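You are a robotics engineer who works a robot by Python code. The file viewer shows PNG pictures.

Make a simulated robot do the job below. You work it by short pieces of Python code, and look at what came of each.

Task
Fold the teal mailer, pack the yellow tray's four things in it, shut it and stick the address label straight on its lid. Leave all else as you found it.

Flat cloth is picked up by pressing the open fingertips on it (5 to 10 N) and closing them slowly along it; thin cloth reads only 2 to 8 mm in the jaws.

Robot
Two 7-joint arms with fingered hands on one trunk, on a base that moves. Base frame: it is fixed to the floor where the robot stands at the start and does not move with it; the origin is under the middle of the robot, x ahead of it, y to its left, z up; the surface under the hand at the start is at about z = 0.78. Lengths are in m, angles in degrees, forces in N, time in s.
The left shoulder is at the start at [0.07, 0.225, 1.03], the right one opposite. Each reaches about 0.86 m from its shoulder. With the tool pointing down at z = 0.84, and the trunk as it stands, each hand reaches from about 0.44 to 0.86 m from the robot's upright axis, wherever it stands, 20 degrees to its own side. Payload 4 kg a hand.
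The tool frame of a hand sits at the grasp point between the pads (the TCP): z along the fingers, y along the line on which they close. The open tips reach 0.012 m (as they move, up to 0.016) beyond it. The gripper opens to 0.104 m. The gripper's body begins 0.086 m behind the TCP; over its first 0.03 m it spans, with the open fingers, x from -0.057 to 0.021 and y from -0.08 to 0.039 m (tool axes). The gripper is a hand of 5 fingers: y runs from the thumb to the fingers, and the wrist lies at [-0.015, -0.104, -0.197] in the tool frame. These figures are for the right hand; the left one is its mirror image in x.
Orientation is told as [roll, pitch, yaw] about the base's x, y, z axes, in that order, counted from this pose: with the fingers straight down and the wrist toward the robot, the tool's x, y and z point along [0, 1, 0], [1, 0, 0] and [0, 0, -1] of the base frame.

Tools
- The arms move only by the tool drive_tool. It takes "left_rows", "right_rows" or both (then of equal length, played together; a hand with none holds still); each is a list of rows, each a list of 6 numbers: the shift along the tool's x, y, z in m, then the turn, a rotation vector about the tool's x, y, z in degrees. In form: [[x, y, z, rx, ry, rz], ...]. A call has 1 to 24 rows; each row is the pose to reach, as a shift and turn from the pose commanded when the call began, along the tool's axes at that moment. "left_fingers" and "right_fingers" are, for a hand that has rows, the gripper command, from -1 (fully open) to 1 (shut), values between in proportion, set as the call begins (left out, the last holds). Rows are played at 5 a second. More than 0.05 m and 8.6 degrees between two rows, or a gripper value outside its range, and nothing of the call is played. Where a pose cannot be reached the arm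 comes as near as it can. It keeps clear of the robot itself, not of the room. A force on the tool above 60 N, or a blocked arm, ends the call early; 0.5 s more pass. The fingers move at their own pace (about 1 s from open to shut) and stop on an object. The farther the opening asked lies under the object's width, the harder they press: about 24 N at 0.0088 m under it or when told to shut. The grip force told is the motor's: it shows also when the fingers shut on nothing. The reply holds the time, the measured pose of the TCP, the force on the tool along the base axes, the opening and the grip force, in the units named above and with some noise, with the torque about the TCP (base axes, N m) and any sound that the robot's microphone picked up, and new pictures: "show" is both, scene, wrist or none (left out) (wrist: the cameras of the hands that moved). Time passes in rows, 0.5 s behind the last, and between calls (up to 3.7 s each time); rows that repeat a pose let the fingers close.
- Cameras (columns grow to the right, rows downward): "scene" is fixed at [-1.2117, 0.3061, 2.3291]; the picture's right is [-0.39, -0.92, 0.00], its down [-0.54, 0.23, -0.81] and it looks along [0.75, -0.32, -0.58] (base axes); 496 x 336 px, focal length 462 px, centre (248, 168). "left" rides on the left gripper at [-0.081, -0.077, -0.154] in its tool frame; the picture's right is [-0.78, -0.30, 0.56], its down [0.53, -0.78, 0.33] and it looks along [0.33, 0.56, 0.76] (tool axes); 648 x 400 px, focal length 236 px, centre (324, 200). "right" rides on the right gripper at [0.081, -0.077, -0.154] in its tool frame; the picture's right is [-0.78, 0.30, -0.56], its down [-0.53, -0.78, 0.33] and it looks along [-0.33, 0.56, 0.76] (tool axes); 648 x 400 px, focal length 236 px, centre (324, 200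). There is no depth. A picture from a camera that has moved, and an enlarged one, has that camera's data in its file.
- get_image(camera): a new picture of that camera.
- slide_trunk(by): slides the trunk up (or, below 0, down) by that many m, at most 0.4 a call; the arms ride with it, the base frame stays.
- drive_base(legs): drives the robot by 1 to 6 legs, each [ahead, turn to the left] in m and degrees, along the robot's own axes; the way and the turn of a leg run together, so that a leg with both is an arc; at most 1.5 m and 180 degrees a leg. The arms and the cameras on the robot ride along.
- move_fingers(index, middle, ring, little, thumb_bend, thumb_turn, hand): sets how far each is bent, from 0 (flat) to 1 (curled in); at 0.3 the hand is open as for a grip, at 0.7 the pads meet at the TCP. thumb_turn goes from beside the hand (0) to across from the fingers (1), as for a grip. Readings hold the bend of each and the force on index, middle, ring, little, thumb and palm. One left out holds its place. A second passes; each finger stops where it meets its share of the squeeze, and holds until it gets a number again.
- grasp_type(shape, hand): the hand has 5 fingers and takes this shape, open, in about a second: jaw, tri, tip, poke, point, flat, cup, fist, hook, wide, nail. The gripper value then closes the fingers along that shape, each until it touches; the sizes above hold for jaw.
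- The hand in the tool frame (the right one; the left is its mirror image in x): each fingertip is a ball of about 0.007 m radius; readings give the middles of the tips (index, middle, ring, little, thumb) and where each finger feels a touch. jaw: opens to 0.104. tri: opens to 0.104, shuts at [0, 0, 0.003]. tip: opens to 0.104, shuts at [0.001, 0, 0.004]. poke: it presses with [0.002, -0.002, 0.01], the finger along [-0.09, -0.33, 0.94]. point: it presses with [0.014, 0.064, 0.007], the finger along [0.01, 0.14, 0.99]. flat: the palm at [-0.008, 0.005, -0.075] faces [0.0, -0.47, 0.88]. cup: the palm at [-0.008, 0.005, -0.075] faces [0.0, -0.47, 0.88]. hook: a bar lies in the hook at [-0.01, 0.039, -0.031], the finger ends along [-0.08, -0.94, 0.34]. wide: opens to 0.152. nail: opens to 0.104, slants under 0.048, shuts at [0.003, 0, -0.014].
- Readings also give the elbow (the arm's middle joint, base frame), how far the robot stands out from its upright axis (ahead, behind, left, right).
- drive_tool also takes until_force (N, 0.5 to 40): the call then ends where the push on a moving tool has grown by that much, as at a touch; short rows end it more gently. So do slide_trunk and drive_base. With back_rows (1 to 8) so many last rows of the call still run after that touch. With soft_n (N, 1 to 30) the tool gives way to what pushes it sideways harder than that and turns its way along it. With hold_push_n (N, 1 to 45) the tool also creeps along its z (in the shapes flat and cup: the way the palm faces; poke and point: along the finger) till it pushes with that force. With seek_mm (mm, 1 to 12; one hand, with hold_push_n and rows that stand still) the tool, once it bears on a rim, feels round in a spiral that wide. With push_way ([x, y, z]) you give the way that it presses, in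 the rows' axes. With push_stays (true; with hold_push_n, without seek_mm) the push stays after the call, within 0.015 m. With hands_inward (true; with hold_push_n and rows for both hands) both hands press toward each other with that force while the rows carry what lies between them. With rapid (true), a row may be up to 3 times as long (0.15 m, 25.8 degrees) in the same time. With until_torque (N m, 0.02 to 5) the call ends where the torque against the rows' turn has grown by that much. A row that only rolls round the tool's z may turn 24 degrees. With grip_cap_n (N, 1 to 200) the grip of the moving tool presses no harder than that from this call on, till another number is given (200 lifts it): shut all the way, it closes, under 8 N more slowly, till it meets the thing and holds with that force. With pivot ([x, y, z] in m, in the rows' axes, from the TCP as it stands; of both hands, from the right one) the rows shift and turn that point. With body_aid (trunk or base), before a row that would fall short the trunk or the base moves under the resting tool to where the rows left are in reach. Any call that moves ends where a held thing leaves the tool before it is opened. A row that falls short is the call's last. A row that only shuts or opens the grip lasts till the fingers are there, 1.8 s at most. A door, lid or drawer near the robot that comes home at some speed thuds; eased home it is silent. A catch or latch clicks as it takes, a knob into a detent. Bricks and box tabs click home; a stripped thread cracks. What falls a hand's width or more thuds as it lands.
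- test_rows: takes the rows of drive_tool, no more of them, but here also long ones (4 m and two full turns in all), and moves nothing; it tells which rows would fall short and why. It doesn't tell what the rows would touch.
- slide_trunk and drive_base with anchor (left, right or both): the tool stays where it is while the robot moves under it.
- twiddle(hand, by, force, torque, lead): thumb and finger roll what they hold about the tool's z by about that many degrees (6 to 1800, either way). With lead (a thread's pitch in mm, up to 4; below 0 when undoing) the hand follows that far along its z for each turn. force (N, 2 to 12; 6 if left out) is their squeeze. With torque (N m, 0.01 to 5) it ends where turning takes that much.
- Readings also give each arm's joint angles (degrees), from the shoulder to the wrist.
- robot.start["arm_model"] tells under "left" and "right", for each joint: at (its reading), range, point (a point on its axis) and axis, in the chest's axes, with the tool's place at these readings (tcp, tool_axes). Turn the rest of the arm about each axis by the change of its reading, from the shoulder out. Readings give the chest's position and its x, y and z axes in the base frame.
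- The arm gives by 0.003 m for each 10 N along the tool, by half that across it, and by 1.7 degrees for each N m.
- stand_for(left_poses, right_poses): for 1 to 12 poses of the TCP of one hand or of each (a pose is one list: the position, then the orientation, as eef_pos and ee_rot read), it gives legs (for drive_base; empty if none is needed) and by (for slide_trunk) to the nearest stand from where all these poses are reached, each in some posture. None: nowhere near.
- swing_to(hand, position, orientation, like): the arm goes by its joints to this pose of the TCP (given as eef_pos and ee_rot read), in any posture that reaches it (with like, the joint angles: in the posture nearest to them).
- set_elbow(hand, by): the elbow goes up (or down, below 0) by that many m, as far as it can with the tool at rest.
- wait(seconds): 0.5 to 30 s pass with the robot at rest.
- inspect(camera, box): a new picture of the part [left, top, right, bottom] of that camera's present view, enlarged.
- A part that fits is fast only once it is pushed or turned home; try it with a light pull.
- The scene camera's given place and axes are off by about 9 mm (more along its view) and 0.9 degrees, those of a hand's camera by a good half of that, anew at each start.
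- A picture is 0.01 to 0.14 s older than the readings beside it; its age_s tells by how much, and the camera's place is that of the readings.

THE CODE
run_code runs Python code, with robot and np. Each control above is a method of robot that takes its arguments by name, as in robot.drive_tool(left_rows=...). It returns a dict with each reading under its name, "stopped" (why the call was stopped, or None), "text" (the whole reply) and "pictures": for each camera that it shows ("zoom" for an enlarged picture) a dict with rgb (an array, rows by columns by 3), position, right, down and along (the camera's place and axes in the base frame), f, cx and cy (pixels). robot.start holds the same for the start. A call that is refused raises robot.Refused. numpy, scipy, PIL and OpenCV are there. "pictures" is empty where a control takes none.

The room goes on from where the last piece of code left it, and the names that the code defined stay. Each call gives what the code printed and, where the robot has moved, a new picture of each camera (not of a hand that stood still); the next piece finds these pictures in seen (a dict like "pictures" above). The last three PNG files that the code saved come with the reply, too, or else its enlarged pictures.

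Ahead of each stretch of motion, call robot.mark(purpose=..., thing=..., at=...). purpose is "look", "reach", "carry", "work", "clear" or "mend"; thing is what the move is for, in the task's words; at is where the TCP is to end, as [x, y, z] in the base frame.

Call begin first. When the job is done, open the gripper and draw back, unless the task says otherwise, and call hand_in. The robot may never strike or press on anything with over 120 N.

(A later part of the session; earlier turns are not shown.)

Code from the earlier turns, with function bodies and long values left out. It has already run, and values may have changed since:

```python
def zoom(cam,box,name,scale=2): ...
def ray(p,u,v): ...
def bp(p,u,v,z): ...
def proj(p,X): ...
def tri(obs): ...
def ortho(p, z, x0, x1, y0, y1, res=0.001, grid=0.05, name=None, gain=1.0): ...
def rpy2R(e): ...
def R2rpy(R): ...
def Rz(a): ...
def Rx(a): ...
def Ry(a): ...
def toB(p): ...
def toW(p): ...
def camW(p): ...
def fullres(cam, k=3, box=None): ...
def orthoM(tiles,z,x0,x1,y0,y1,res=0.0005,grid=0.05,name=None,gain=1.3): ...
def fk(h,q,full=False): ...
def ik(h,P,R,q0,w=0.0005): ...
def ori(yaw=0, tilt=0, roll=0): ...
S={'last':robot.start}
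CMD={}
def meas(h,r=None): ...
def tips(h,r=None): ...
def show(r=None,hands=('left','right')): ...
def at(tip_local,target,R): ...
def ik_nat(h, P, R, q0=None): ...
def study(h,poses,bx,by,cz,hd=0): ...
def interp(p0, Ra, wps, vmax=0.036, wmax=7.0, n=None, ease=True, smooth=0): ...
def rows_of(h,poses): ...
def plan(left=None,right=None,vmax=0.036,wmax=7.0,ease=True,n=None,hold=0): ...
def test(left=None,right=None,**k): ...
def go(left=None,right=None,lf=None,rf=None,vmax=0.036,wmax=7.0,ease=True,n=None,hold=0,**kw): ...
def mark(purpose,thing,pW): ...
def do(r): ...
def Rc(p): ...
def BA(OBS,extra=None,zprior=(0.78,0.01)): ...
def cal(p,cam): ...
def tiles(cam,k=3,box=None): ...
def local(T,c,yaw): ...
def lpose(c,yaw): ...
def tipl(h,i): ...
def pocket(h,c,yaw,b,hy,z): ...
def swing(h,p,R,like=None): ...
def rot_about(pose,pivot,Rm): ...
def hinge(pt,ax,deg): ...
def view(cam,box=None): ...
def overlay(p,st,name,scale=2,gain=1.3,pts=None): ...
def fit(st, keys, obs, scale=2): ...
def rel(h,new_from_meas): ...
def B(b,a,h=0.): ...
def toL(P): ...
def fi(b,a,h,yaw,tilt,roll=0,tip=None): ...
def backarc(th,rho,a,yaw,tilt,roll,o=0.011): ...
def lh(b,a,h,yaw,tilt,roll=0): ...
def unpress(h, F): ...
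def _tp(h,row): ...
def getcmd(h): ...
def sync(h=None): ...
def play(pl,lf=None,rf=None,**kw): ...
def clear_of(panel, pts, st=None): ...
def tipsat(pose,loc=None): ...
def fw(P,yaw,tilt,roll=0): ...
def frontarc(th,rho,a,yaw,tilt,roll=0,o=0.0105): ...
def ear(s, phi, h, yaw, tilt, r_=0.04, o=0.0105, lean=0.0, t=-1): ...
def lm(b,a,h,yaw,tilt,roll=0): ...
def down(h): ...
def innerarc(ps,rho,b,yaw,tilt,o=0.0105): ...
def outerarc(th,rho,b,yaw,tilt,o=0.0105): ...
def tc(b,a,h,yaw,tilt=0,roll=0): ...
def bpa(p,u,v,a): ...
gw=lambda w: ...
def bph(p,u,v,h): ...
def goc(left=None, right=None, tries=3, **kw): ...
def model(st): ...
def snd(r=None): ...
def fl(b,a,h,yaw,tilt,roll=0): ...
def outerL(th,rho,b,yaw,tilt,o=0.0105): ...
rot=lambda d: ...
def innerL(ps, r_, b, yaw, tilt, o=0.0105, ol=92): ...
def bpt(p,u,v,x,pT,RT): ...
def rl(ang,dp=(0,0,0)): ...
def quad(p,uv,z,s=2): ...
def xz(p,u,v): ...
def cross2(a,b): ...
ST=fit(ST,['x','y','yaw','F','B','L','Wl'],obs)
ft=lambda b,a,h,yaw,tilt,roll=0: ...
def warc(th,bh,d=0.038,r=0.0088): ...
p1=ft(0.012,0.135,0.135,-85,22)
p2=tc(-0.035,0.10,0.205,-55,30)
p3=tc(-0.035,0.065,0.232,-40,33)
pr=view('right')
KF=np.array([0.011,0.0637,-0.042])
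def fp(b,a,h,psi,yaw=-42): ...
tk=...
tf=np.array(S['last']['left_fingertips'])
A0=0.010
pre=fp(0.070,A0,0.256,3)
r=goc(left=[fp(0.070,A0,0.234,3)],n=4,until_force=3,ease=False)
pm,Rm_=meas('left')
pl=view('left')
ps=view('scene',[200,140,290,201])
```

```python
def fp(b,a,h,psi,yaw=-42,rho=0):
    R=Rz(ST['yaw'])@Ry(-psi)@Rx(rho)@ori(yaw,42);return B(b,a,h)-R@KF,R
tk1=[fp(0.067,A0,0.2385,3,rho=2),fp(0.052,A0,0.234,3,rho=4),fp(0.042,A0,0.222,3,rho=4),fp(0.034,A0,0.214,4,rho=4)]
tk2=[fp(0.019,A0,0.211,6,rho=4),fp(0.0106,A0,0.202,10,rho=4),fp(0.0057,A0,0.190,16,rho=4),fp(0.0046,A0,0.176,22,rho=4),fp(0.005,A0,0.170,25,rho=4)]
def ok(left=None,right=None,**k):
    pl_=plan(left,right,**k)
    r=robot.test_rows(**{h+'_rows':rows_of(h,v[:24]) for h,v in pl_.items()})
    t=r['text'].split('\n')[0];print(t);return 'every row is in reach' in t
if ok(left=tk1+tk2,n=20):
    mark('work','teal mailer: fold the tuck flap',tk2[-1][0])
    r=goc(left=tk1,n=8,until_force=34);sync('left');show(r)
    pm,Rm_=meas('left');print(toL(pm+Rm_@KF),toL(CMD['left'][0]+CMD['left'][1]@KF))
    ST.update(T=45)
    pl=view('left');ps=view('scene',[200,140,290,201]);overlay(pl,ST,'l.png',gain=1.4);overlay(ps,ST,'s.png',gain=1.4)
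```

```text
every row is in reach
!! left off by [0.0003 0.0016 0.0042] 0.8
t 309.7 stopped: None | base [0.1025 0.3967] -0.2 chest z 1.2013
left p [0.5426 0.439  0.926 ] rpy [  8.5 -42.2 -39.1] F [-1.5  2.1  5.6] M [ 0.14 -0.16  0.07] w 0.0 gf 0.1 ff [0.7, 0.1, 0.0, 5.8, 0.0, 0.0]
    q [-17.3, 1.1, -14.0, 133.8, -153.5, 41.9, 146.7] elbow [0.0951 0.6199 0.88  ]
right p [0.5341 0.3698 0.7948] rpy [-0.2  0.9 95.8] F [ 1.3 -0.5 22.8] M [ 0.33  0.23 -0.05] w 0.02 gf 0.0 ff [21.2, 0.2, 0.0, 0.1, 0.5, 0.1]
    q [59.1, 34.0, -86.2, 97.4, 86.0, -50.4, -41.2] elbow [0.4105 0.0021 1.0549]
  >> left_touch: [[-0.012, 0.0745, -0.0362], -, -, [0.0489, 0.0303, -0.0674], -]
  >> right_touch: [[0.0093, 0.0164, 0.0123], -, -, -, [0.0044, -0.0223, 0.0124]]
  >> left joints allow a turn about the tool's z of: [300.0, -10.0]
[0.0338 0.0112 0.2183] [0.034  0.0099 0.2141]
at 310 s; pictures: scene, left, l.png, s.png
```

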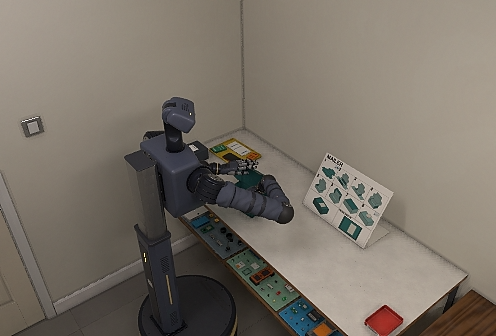

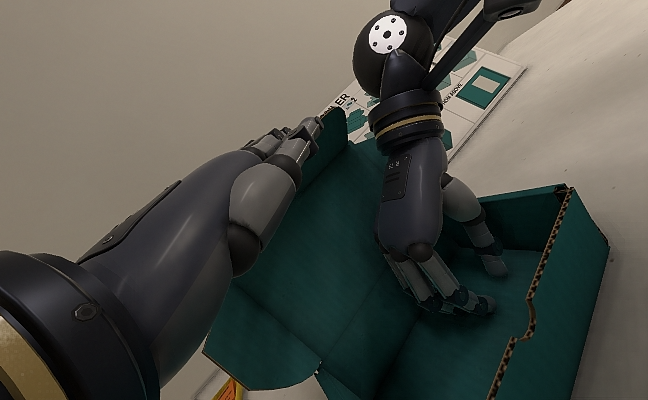

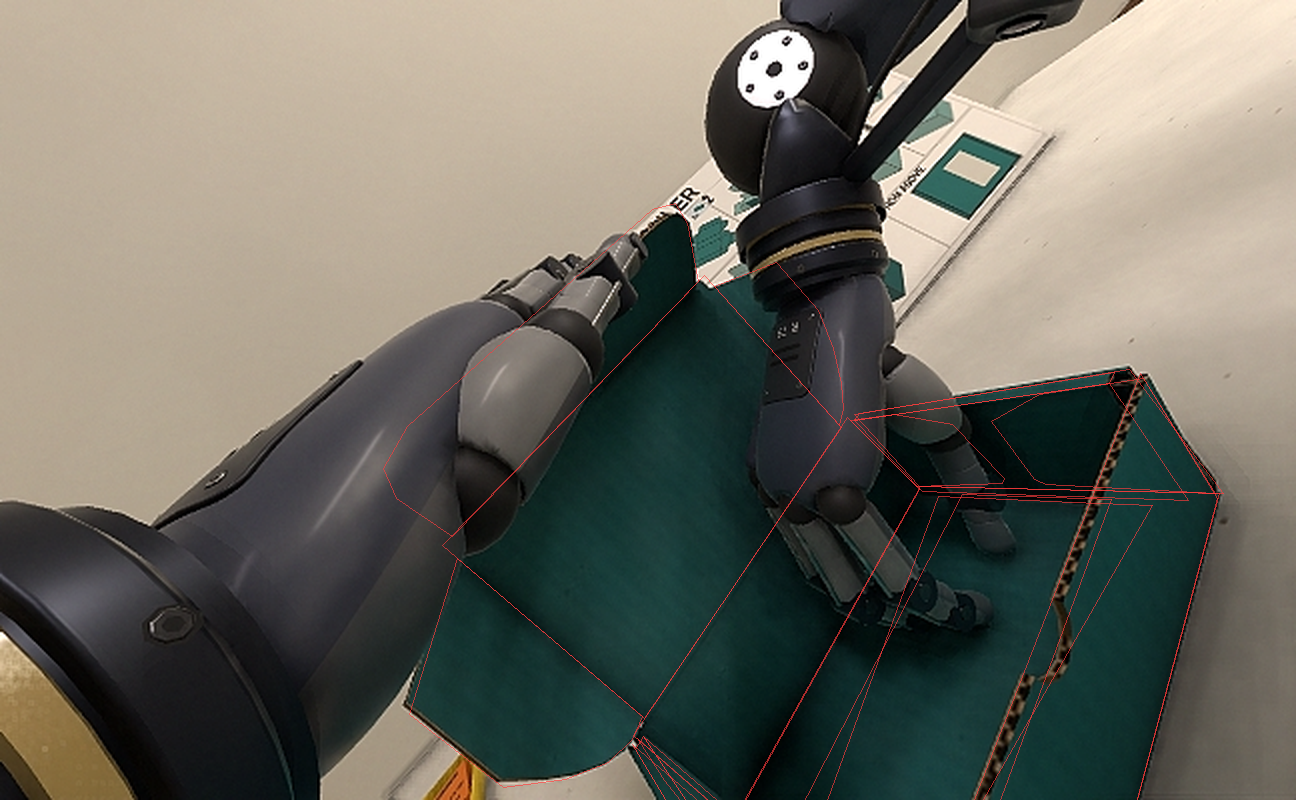

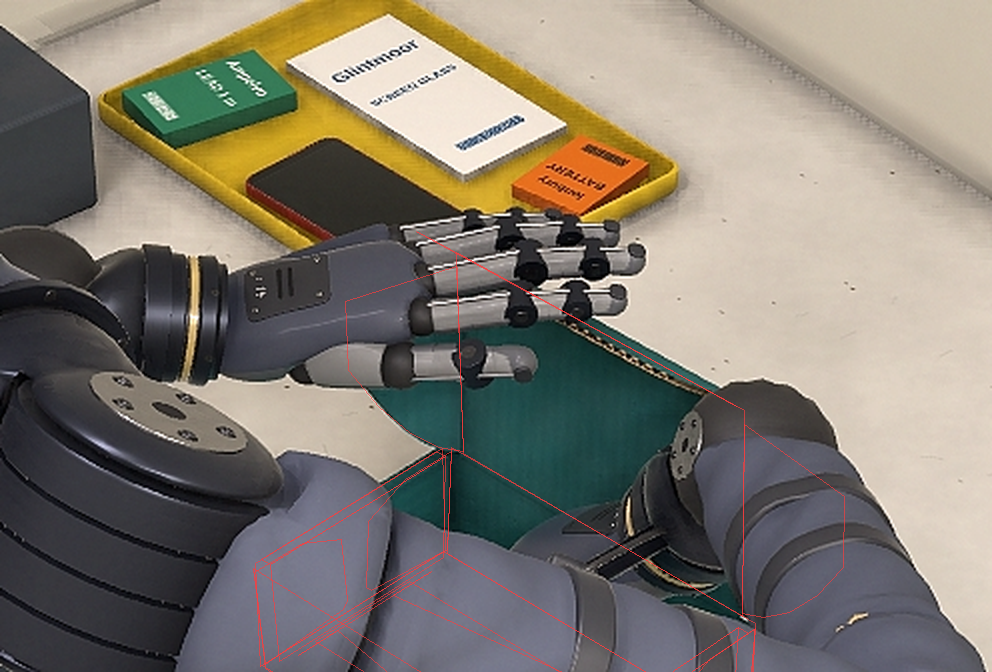

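```python
tk2=[fp(0.022,A0,0.207,8,rho=4),fp(0.014,A0,0.196,13,rho=4),fp(0.010,A0,0.184,19,rho=4),fp(0.010,A0,0.171,25,rho=4)]
if ok(left=tk2,n=8):
    r=goc(left=tk2,n=8,until_force=20);sync('left');show(r)
    pm,Rm_=meas('left');print(toL(pm+Rm_@KF),toL(CMD['left'][0]+CMD['left'][1]@KF))
    ST.update(T=95)
    pl=view('left');ps=view('scene',[200,140,290,201]);overlay(pl,ST,'l.png',gain=1.4);overlay(ps,ST,'s.png',gain=1.4)
```

```text
every row is in reach
t 312.2 stopped: None | base [0.1025 0.3967] -0.2 chest z 1.2016
left p [0.546  0.4378 0.8797] rpy [ 34.7 -53.9 -59.3] F [-1.2  0.2  4.8] M [0.11 0.04 0.07] w 0.0 gf 0.0 ff [1.3, 0.1, 0.0, 3.1, 0.0, 0.0]
    q [-17.2, 20.6, -27.4, 118.3, -142.6, -2.5, 132.2] elbow [0.1011 0.7289 0.8984]
right p [0.5363 0.3678 0.7959] rpy [-0.   0.3 95.8] F [ 0.4 -1.7 20.3] M [ 0.58  0.32 -0.01] w 0.0203 gf 0.0 ff [20.9, 0.1, 0.0, 0.0, 2.4, 0.0]
    q [58.9, 34.2, -86.0, 97.3, 86.6, -50.2, -41.9] elbow [0.4145 0.0012 1.0546]
  >> left_touch: [[-0.0122, 0.0773, -0.035], -, -, [0.0503, 0.0317, -0.0683], -]
  >> right_touch: [[0.0096, 0.0177, 0.0121], -, -, -, [0.0036, -0.021, 0.0118]]
  >> left joints allow a turn about the tool's z of: [260.0, -40.0]
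[0.0092 0.0098 0.1727] [0.0099 0.0102 0.1709]
at 312 s; pictures: scene, left, l.png, s.png
```

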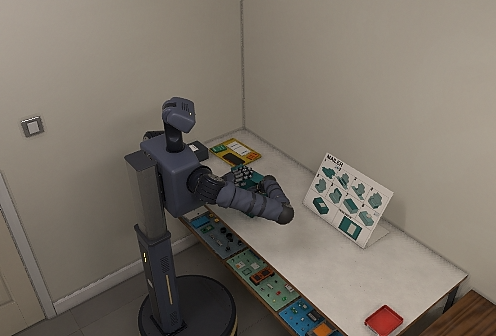

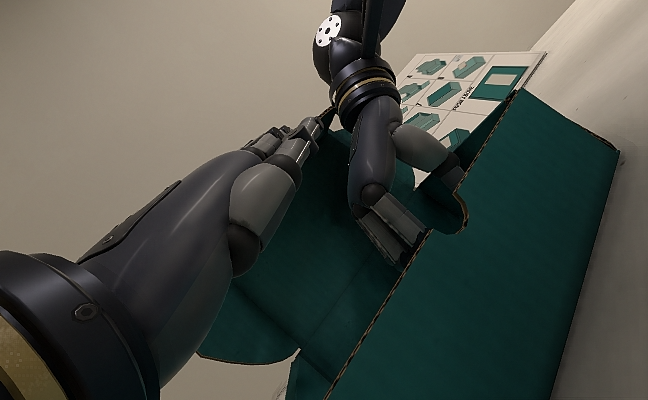

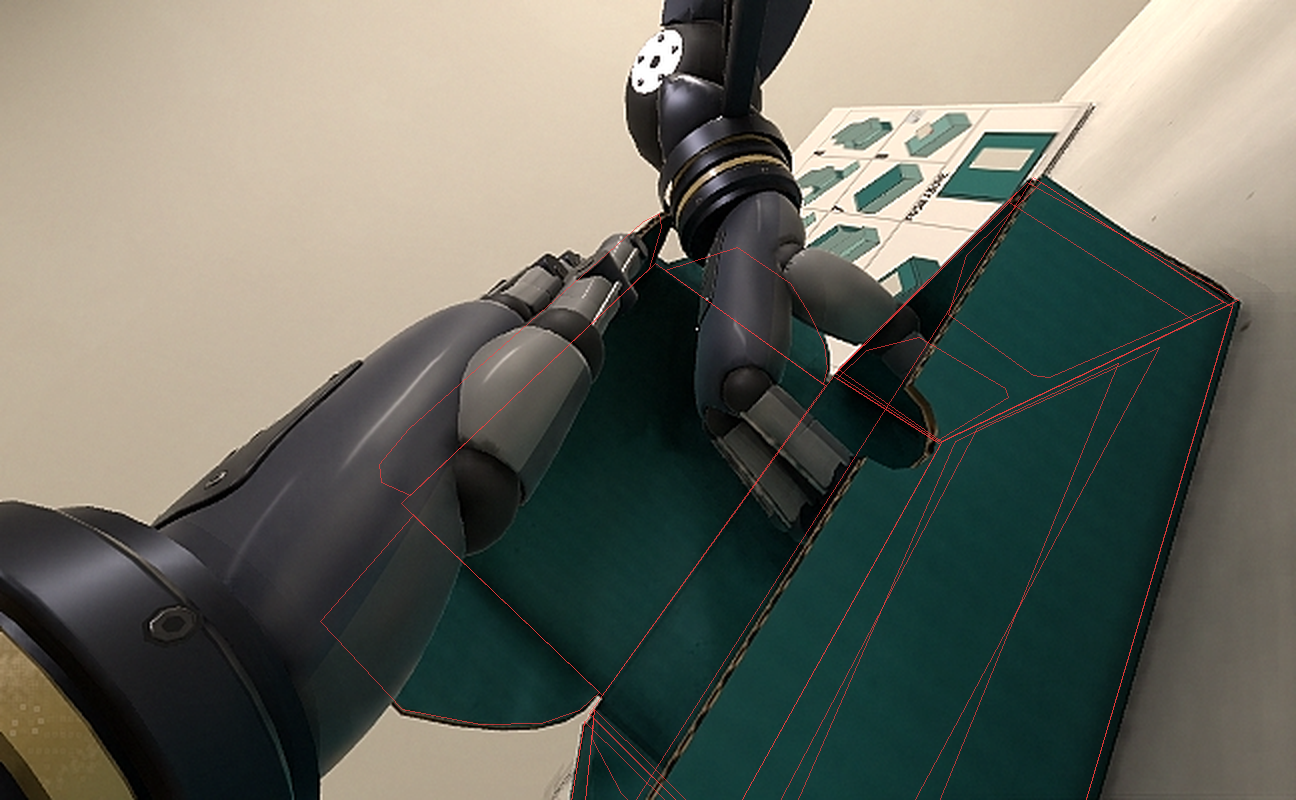

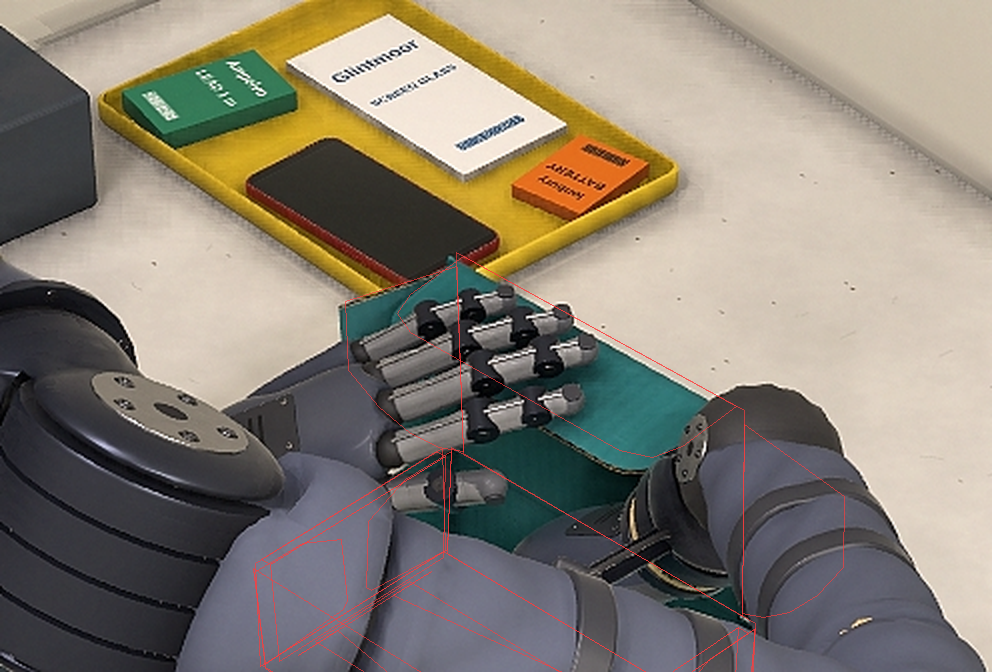

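```python
hl=[fp(0.022,0.003,0.186,12,rho=5),fp(0.045,-0.010,0.190,0,rho=7),fp(0.064,-0.018,0.187,-6,rho=8)]
tf=np.array(S['last']['left_fingertips']);print(toL(tf@hl[-1][1].T+hl[-1][0]))
if ok(left=hl,n=8):
    mark('work','teal mailer: hold it down by the lid',hl[-1][0])
    r=goc(left=hl,n=8);show(r,['left'])
    r=go(left=[hl[-1]],n=1,hold=6,hold_push_n=20,push_way=down('left'),push_stays=True);sync('left');show(r)
    pm,Rm_=meas('left');print(toL(pm+Rm_@KF),[toL(pm+Rm_@np.array(t)) for t in r['left_touch'] if t])
    ST.update(T=85)
    pl=view('left');ps=view('scene',[200,140,290,201]);overlay(pl,ST,'l.png',gain=1.4);overlay(ps,ST,'s.png',gain=1.4)
```

```text
[[ 0.0759 -0.0602  0.1889]
 [ 0.0989 -0.0496  0.1911]
 [ 0.1063 -0.0268  0.1902]
 [ 0.1015  0.0056  0.1897]
 [ 0.0233 -0.0504  0.1861]]
every row is in reach
t 314.4 stopped: None | base [0.1025 0.3967] -0.2 chest z 1.202
left p [0.5618 0.4188 0.9005] rpy [  2.2 -32.3 -35.7] F [-0.4  0.3  2.6] M [-0.02 -0.08 -0.06] w 0.0958 gf 0.0 ff [0.0, 0.0, 0.1, 0.1, 0.8, 2.4]
    q [-8.8, -1.6, -16.3, 128.3, -161.3, 54.5, 156.8] elbow [0.1423 0.6069 0.8713]
  >> left_touch: [-, -, -, -, [-0.036, 0.0613, -0.0444]]
  >> right_touch: [[0.0089, 0.0174, 0.0122], -, -, -, -]
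  >> left joints allow a turn about the tool's z of: [30.0, 0.0]
t 316.2 stopped: None | base [0.1025 0.3967] -0.2 chest z 1.2004
left p [0.5645 0.4182 0.8898] rpy [  3.1 -34.3 -36.1] F [ 1.7  0.5 18.2] M [-0.07 -0.72  0.  ] w 0.0 gf 0.1 ff [5.1, 3.5, 2.0, 7.0, 0.4, 0.6]
    q [-10.6, -0.9, -16.4, 126.0, -159.7, 48.6, 154.2] elbow [0.132  0.6102 0.8728]
right p [0.5351 0.369  0.795 ] rpy [-0.3  0.8 95.9] F [ 1.8 -0.1 21.4] M [0.36 0.21 0.01] w 0.0199 gf 0.0 ff [21.7, 0.0, 0.1, 0.0, 0.0, 0.1]
    q [59.0, 33.8, -86.2, 97.1, 86.0, -50.4, -41.4] elbow [0.4187 0.0019 1.058 ]
  >> left_mean force: [0.42, 0.4, 11.49]
  >> left_touch: [[-0.0119, 0.0975, -0.0251], [0.01, 0.0913, -0.0279], [0.0309, 0.0755, -0.0392], [0.053, 0.0585, -0.0493], [-0.0354, 0.0616, -0.0438]]
  >> right_mean force: [-0.29, -0.81, 21.72]
  >> right_touch: [[0.01, 0.0178, 0.012], -, -, -, -]
  >> left joints allow a turn about the tool's z of: [40.0, 0.0]
[ 0.0633 -0.016   0.1783] [array([ 0.0754, -0.0584,  0.1824]), array([ 0.0852, -0.0377,  0.1822]), array([ 0.085 , -0.0092,  0.1836]), array([0.0854, 0.0205, 0.1833]), array([ 0.03  , -0.0484,  0.1766])]
at 316 s; pictures: scene, left, l.png, s.png
```

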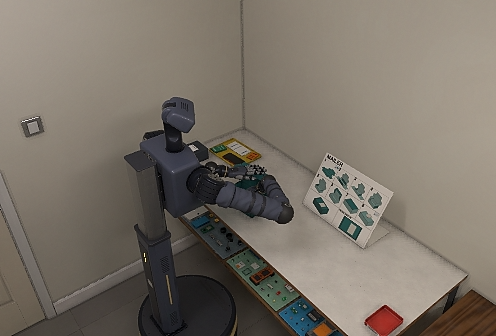

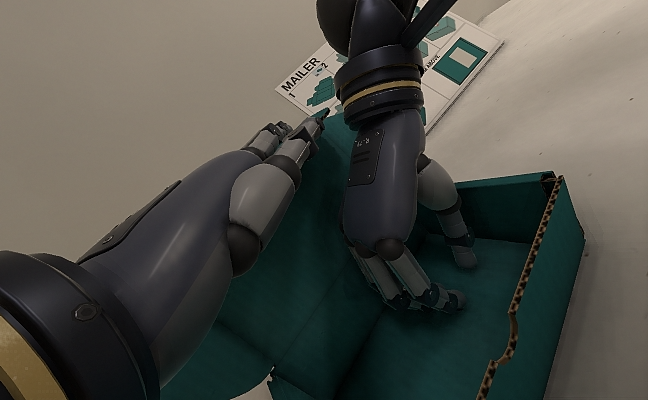

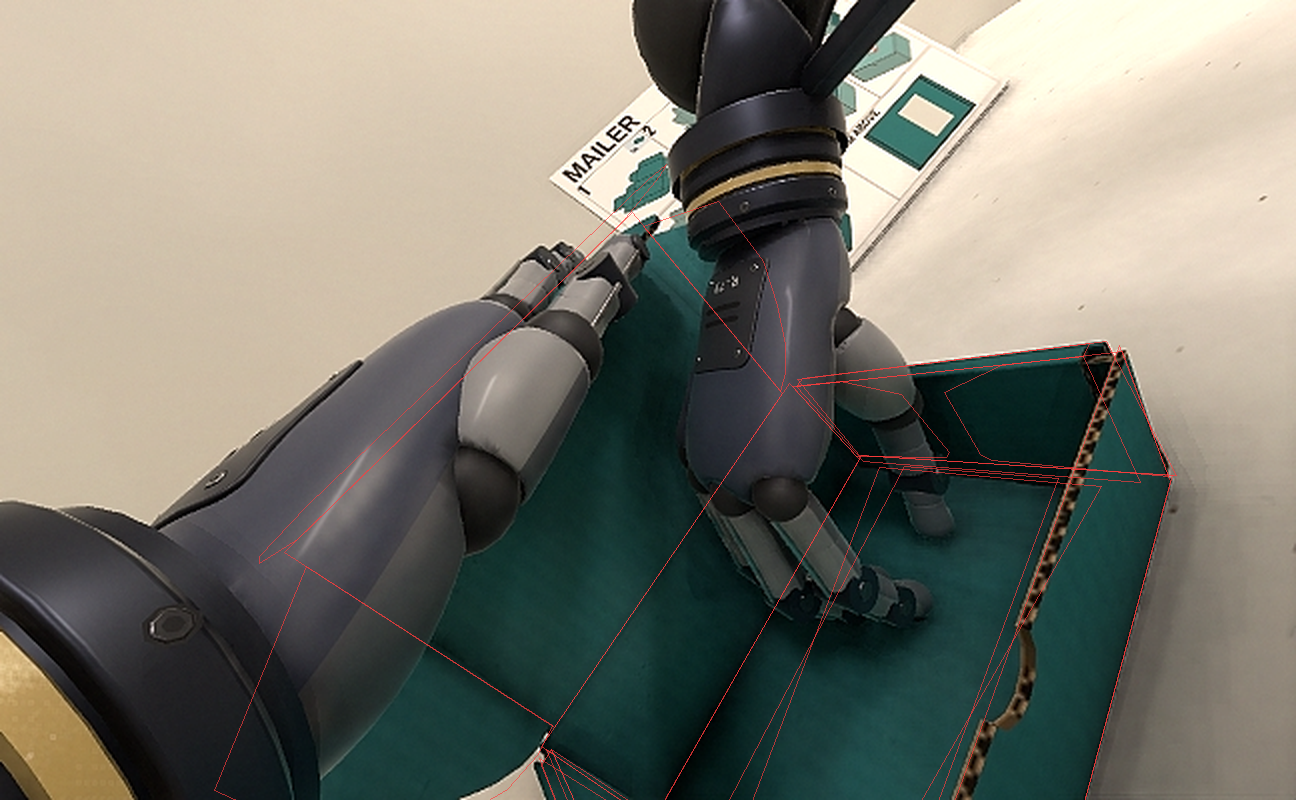

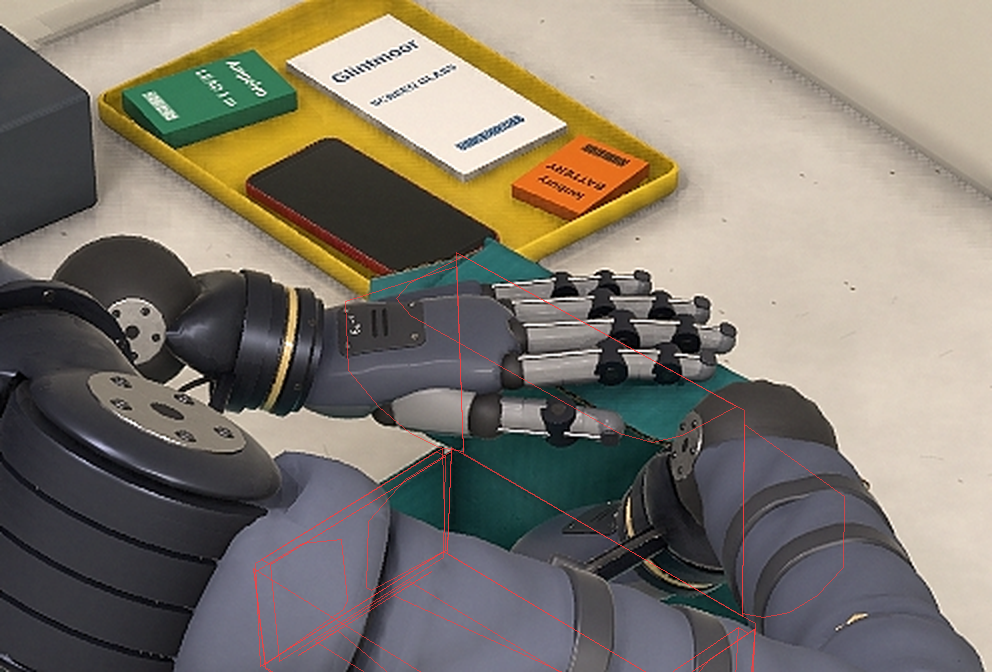

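```python
sync('right')
TIPR=np.array([0.006,0.0172,0.0043])
fr=lambda b,a,h,yaw,tilt,roll=0: fi(b,a,h,yaw,tilt,roll,tip=TIPR)
pathR=[tc(-0.006,-0.052,0.035,88,8),tc(-0.012,-0.058,0.063,86,20),tc(-0.014,-0.076,0.092,84,32),tc(-0.008,-0.125,0.10,82,45),fr(0.035,-0.168,0.112,80,53),fr(0.085,-0.170,0.112,78,55),fr(0.103,-0.152,0.112,78,55),fr(0.098,-0.131,0.112,78,55)]
def warcR(th,bh): b_,a_=warc(th,bh);return b_,-a_
arcR=[fr(*warcR(th,bh),0.112,78,55) for th,bh in [(-8,0.074),(12,0.072),(35,0.071),(57,0.071),(80,0.073),(101,0.074)]]
if ok(right=pathR+arcR,n=24):
    mark('reach','teal mailer: the lid\'s right wing',pathR[-1][0])
    r=goc(right=pathR,n=16);show(r)
    ST.update(L=-4)
    pl=view('left');pr=view('right');overlay(pl,ST,'l.png',gain=1.4);overlay(pr,ST,'r.png',gain=1.4)
```

```text
every row is in reach
!! right off by [ 0.0003 -0.0051  0.002 ] 0.3
t 319.9 stopped: None | base [0.1025 0.3967] -0.2 chest z 1.2003
left p [0.5652 0.4166 0.8846] rpy [  2.1 -35.  -35.5] F [ 0.7 -0.3 18.5] M [-0.51 -0.87  0.01] w 0.0 gf 0.0 ff [11.2, 1.5, 0.4, 5.0, 0.0, 0.1]
    q [-11.2, -0.5, -16.2, 125.2, -158.3, 46.5, 153.7] elbow [0.13   0.6127 0.8736]
right p [0.6487 0.2805 0.8849] rpy [  0.1 -55.2  85.8] F [ 1.7 -6.4  0.2] M [ 0.12  0.19 -0.02] w 0.0189 gf 0.2 ff [5.2, 5.8, 0.0, 0.1, 0.1, 0.1]
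    q [35.3, 31.7, -38.6, 61.9, 139.9, -73.8, -100.4] elbow [0.3512 0.0049 0.9777]
  >> left_touch: [[-0.0111, 0.0945, -0.0225], [0.0096, 0.0918, -0.0276], [0.0314, 0.0752, -0.0371], [0.0531, 0.0601, -0.0479], -]
  >> right_touch: [[0.002, 0.0142, 0.0102], [-0.006, 0.0336, -0.013], -, -, -]
  >> right joints allow a turn about the tool's z of: [110.0, -90.0]
at 320 s; pictures: scene, right, left, l.png, r.png
```

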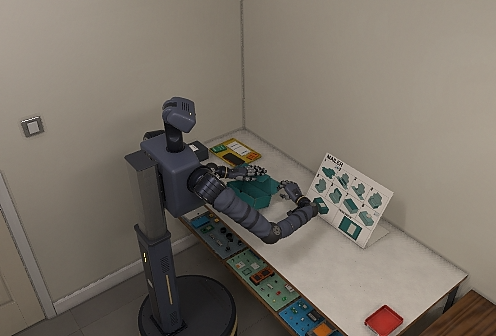

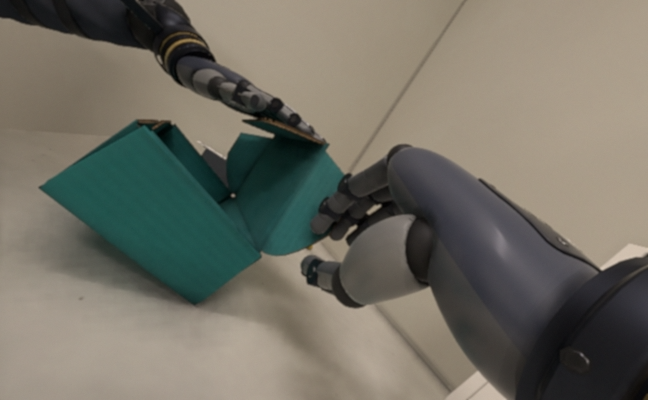

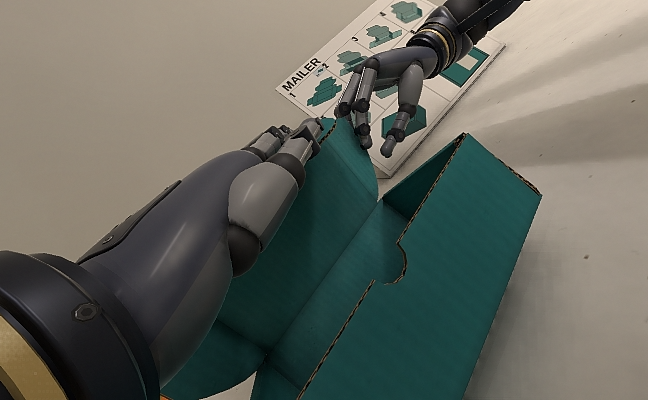

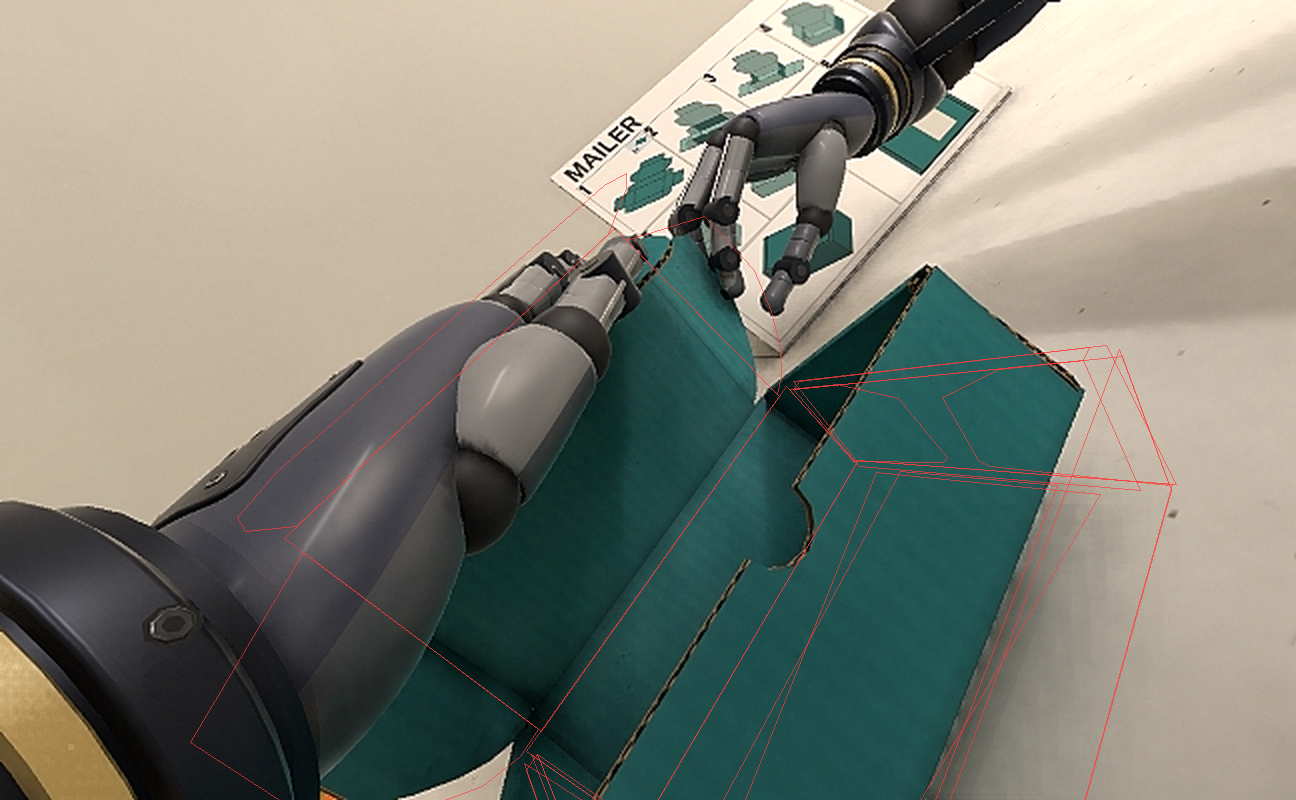

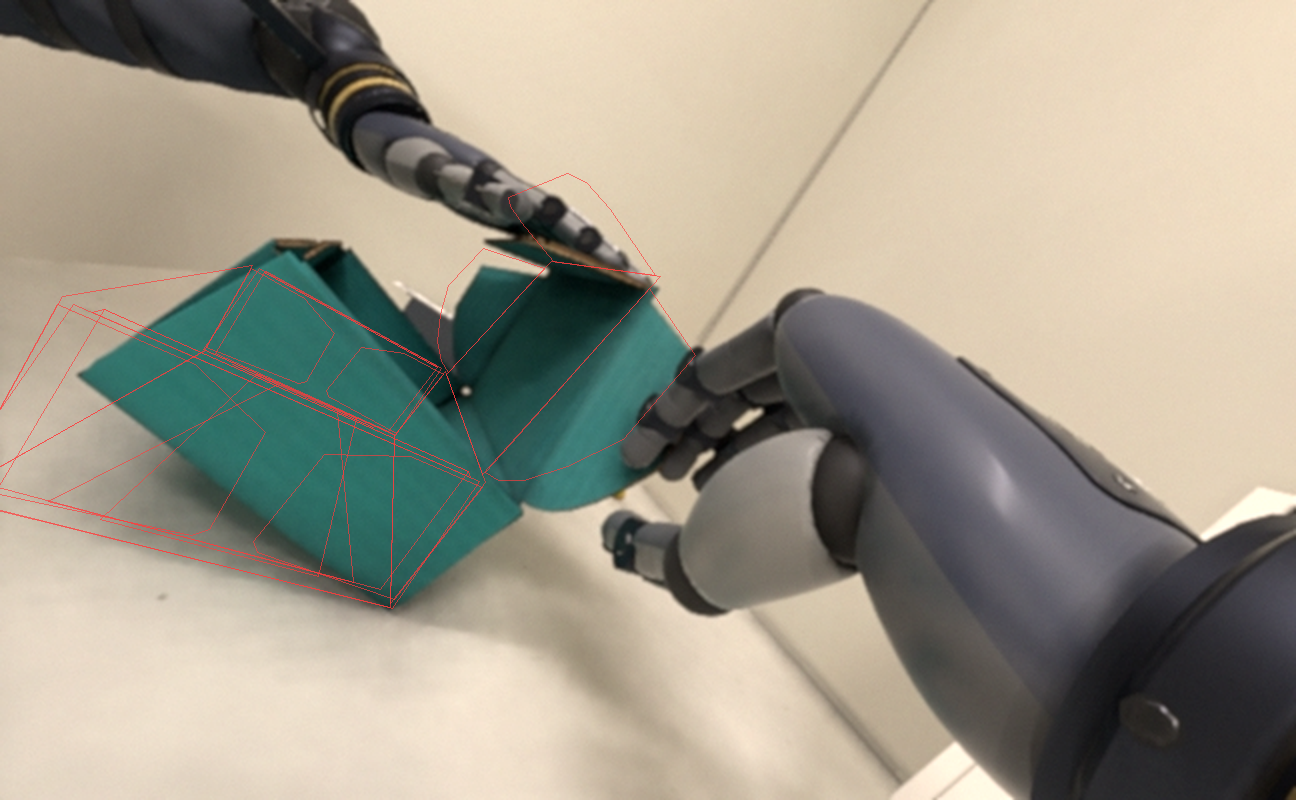

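```python
obs=[(pl,'base',0,1083,391),(pl,'F',1,932,267),(pr,'base',0,79,375),(pr,'base',3,393,608),(pr,'Or',2,522,516),(pr,'Or',1,290,252),(pr,'L',1,655,288),(pl,'Wr',2,672,237)]
S2=fit(dict(ST,tilt=-20,L=25,T=90),['x','y','yaw','tilt','L','Wr'],obs)
overlay(pl,S2,'l.png',gain=1.4);overlay(pr,S2,'r.png',gain=1.4)
```

```text
{'x': 0.5517, 'y': 0.4233, 'tilt': 4.2, 'B': 85.7, 'L': -4.9, 'yaw': 10.2, 'roll': 0, 'Or': 90, 'Br': 90, 'Wr': -16.4, 'F': 86.1, 'Fr': 90, 'Sr': 88, 'Ir': 92, 'Fl': 90, 'Bl': 90, 'Ol': 90, 'Sl': 88, 'Il': 92, 'Wl': 45, 'T': 90} res [-28.1  71.5  75.6  75.9  27.2 122.2  81.9 -31.8  23.7 -58.4 -88.2  66.8  41.3 -27.9 -24.7 -21.8]
at 320 s; pictures: l.png, r.png
```

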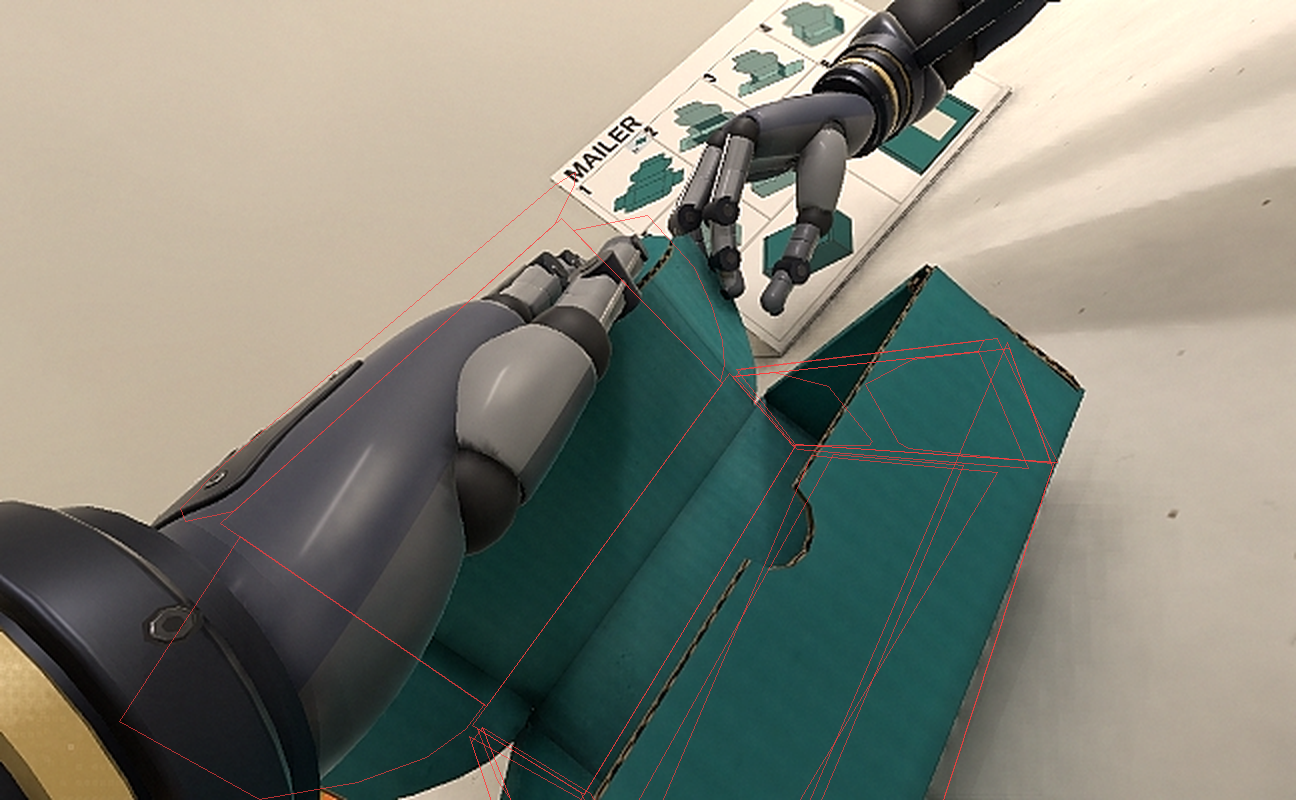

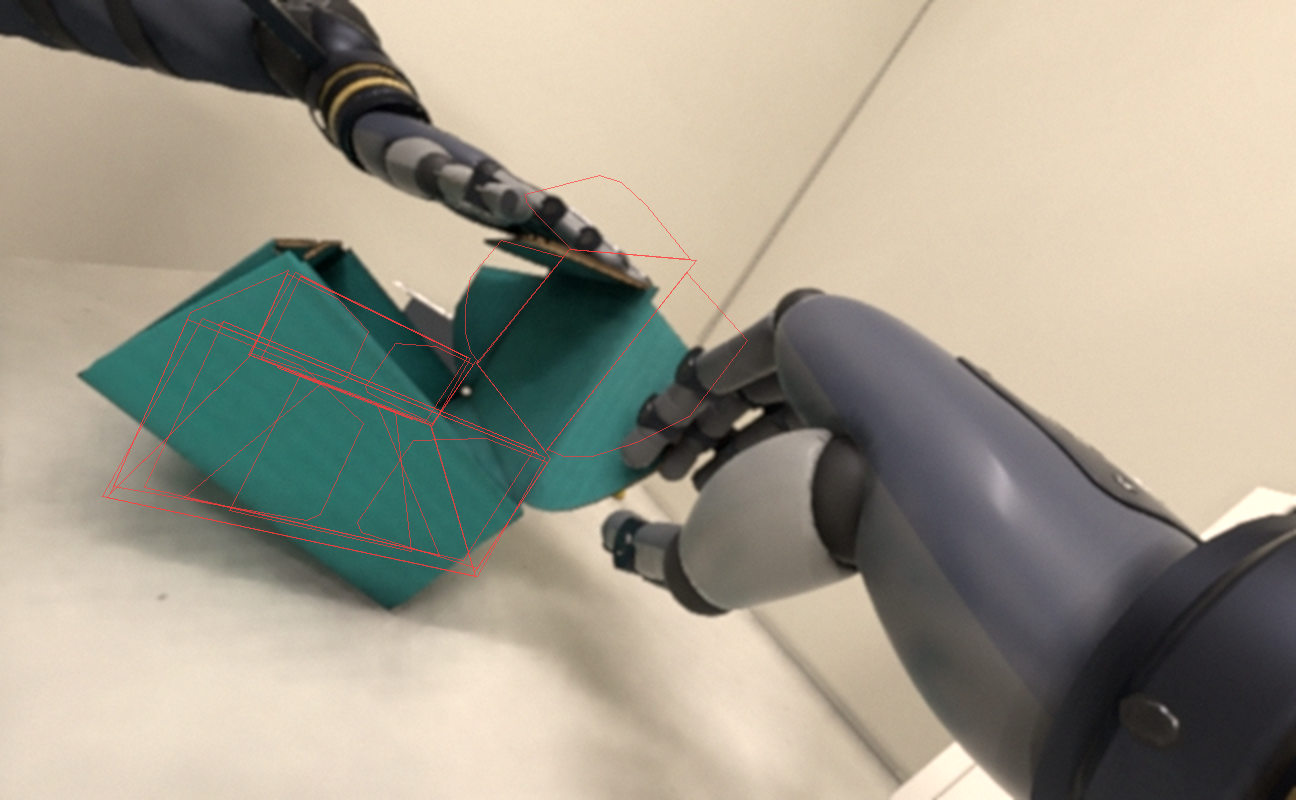

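```python
def T2(a,b): 
    X,e=tri([(pl,a[0]/2,a[1]/2),(pr,b[0]/2,b[1]/2)]);return toL(X),round(float(e[0]),4)
print('FR bottom',T2((1083,391),(79,375)));print('FR top',T2((935,266),(290,250)))
print('hinge R',T2((757,403),(522,503)));print('wing corner',T2((672,237),(690,350)))
print('BR bottom',bph(pr,393,608,-0.0025))
pm,Rm_=meas('left');print('L touch',[toL(pm+Rm_@np.array(t)) for t in r['left_touch'] if t],toL(pm+Rm_@KF))
sync();print('cmd',toL(CMD['left'][0]+CMD['left'][1]@KF))
pm,Rm_=meas('right');print('R touch',[toL(pm+Rm_@np.array(t)) for t in r['right_touch'] if t]);print(toL(tips('right')))
print([l for l in r['text'].split('\n') if 'pressing' in l])
```

```text
FR bottom (array([-0.0532, -0.1029,  0.0446]), 0.0009)
FR top (array([-0.0319, -0.1026,  0.105 ]), 0.0009)
hinge R (array([ 0.0897, -0.0937,  0.0578]), 0.0002)
wing corner (array([ 0.0985, -0.1264,  0.1574]), 0.0001)
BR bottom [ 0.0638 -0.1007 -0.0025]
L touch [array([ 0.0759, -0.0573,  0.1744]), array([ 0.086 , -0.0386,  0.1776]), array([ 0.0866, -0.0096,  0.1765]), array([0.0875, 0.0189, 0.1774])] [ 0.0639 -0.0164  0.1733]
cmd [ 0.0642 -0.0181  0.1579]
R touch [array([ 0.1022, -0.1339,  0.1082]), array([ 0.1084, -0.1434,  0.1374])]
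[[ 0.0969 -0.1402  0.1123]
 [ 0.1149 -0.1415  0.1134]
 [ 0.1303 -0.1472  0.1162]
 [ 0.143  -0.1591  0.1249]
 [ 0.0989 -0.158   0.0862]]
['left_still pressing with: 20']
at 320 s; pictures: scene
```

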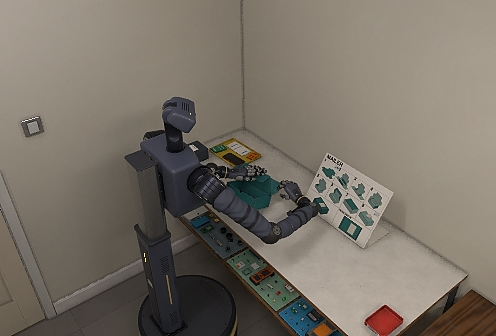

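```python
Z=Rz(ST['yaw'])
pR,RR=CMD['right'];gR=(pR+Z@np.array([0.008,-0.05,0]),RR)
pL,RL=CMD['left']
wl=[(pL+Z@np.array(d),RL) for d in [(0,0,0.012),(-0.004,0,0.021),(-0.016,0,0.027),(-0.028,0,0.031)]]
R_=interp(pR,RR,[gR],0.036,7,4,True);R_=R_+[R_[-1]]*6
L_=interp(pL,RL,wl,0.036,7,10,True)
t=robot.test_rows(left_rows=rows_of('left',L_),right_rows=rows_of('right',R_))['text'].split('\n')[0];print(t)
if 'every row' in t:
    mark('mend','teal mailer: set it flat again',wl[-1][0])
    r=play({'left':L_,'right':R_},None,None);show(r)
    ST.update(L=10,T=85,Wr=-15)
    pl=view('left');pr=view('right');overlay(pl,ST,'l.png',gain=1.4);overlay(pr,ST,'r.png',gain=1.4)
```

```text
every row is in reach
t 322.7 stopped: None | base [0.1025 0.3967] -0.2 chest z 1.1997
left p [0.5368 0.4139 0.9029] rpy [  1.9 -32.6 -35.7] F [0.  0.9 3.6] M [-0.15 -0.17  0.  ] w 0.0 gf 0.1 ff [3.2, 0.0, 0.0, 0.0, 0.1, 0.0]
    q [-13.8, -2.0, -18.1, 132.3, -163.4, 53.5, 156.4] elbow [0.1149 0.6045 0.8751]
right p [0.6631 0.238  0.8838] rpy [ -0.2 -55.1  86.3] F [-1.  -1.5  0. ] M [-0.02  0.01  0.02] w 0.019 gf 0.1 ff [0.0, 0.1, 0.1, 0.0, 0.0, 0.0]
    q [38.7, 32.0, -37.0, 52.6, 139.9, -82.0, -102.2] elbow [0.3648 0.0052 0.9821]
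  >> left_touch: [[-0.0106, 0.0911, -0.0169], -, -, -, -]
  >> left joints allow a turn about the tool's z of: [320.0, 0.0]
  >> right joints allow a turn about the tool's z of: [80.0, -70.0]
at 323 s; pictures: scene, right, left, l.png, r.png
```

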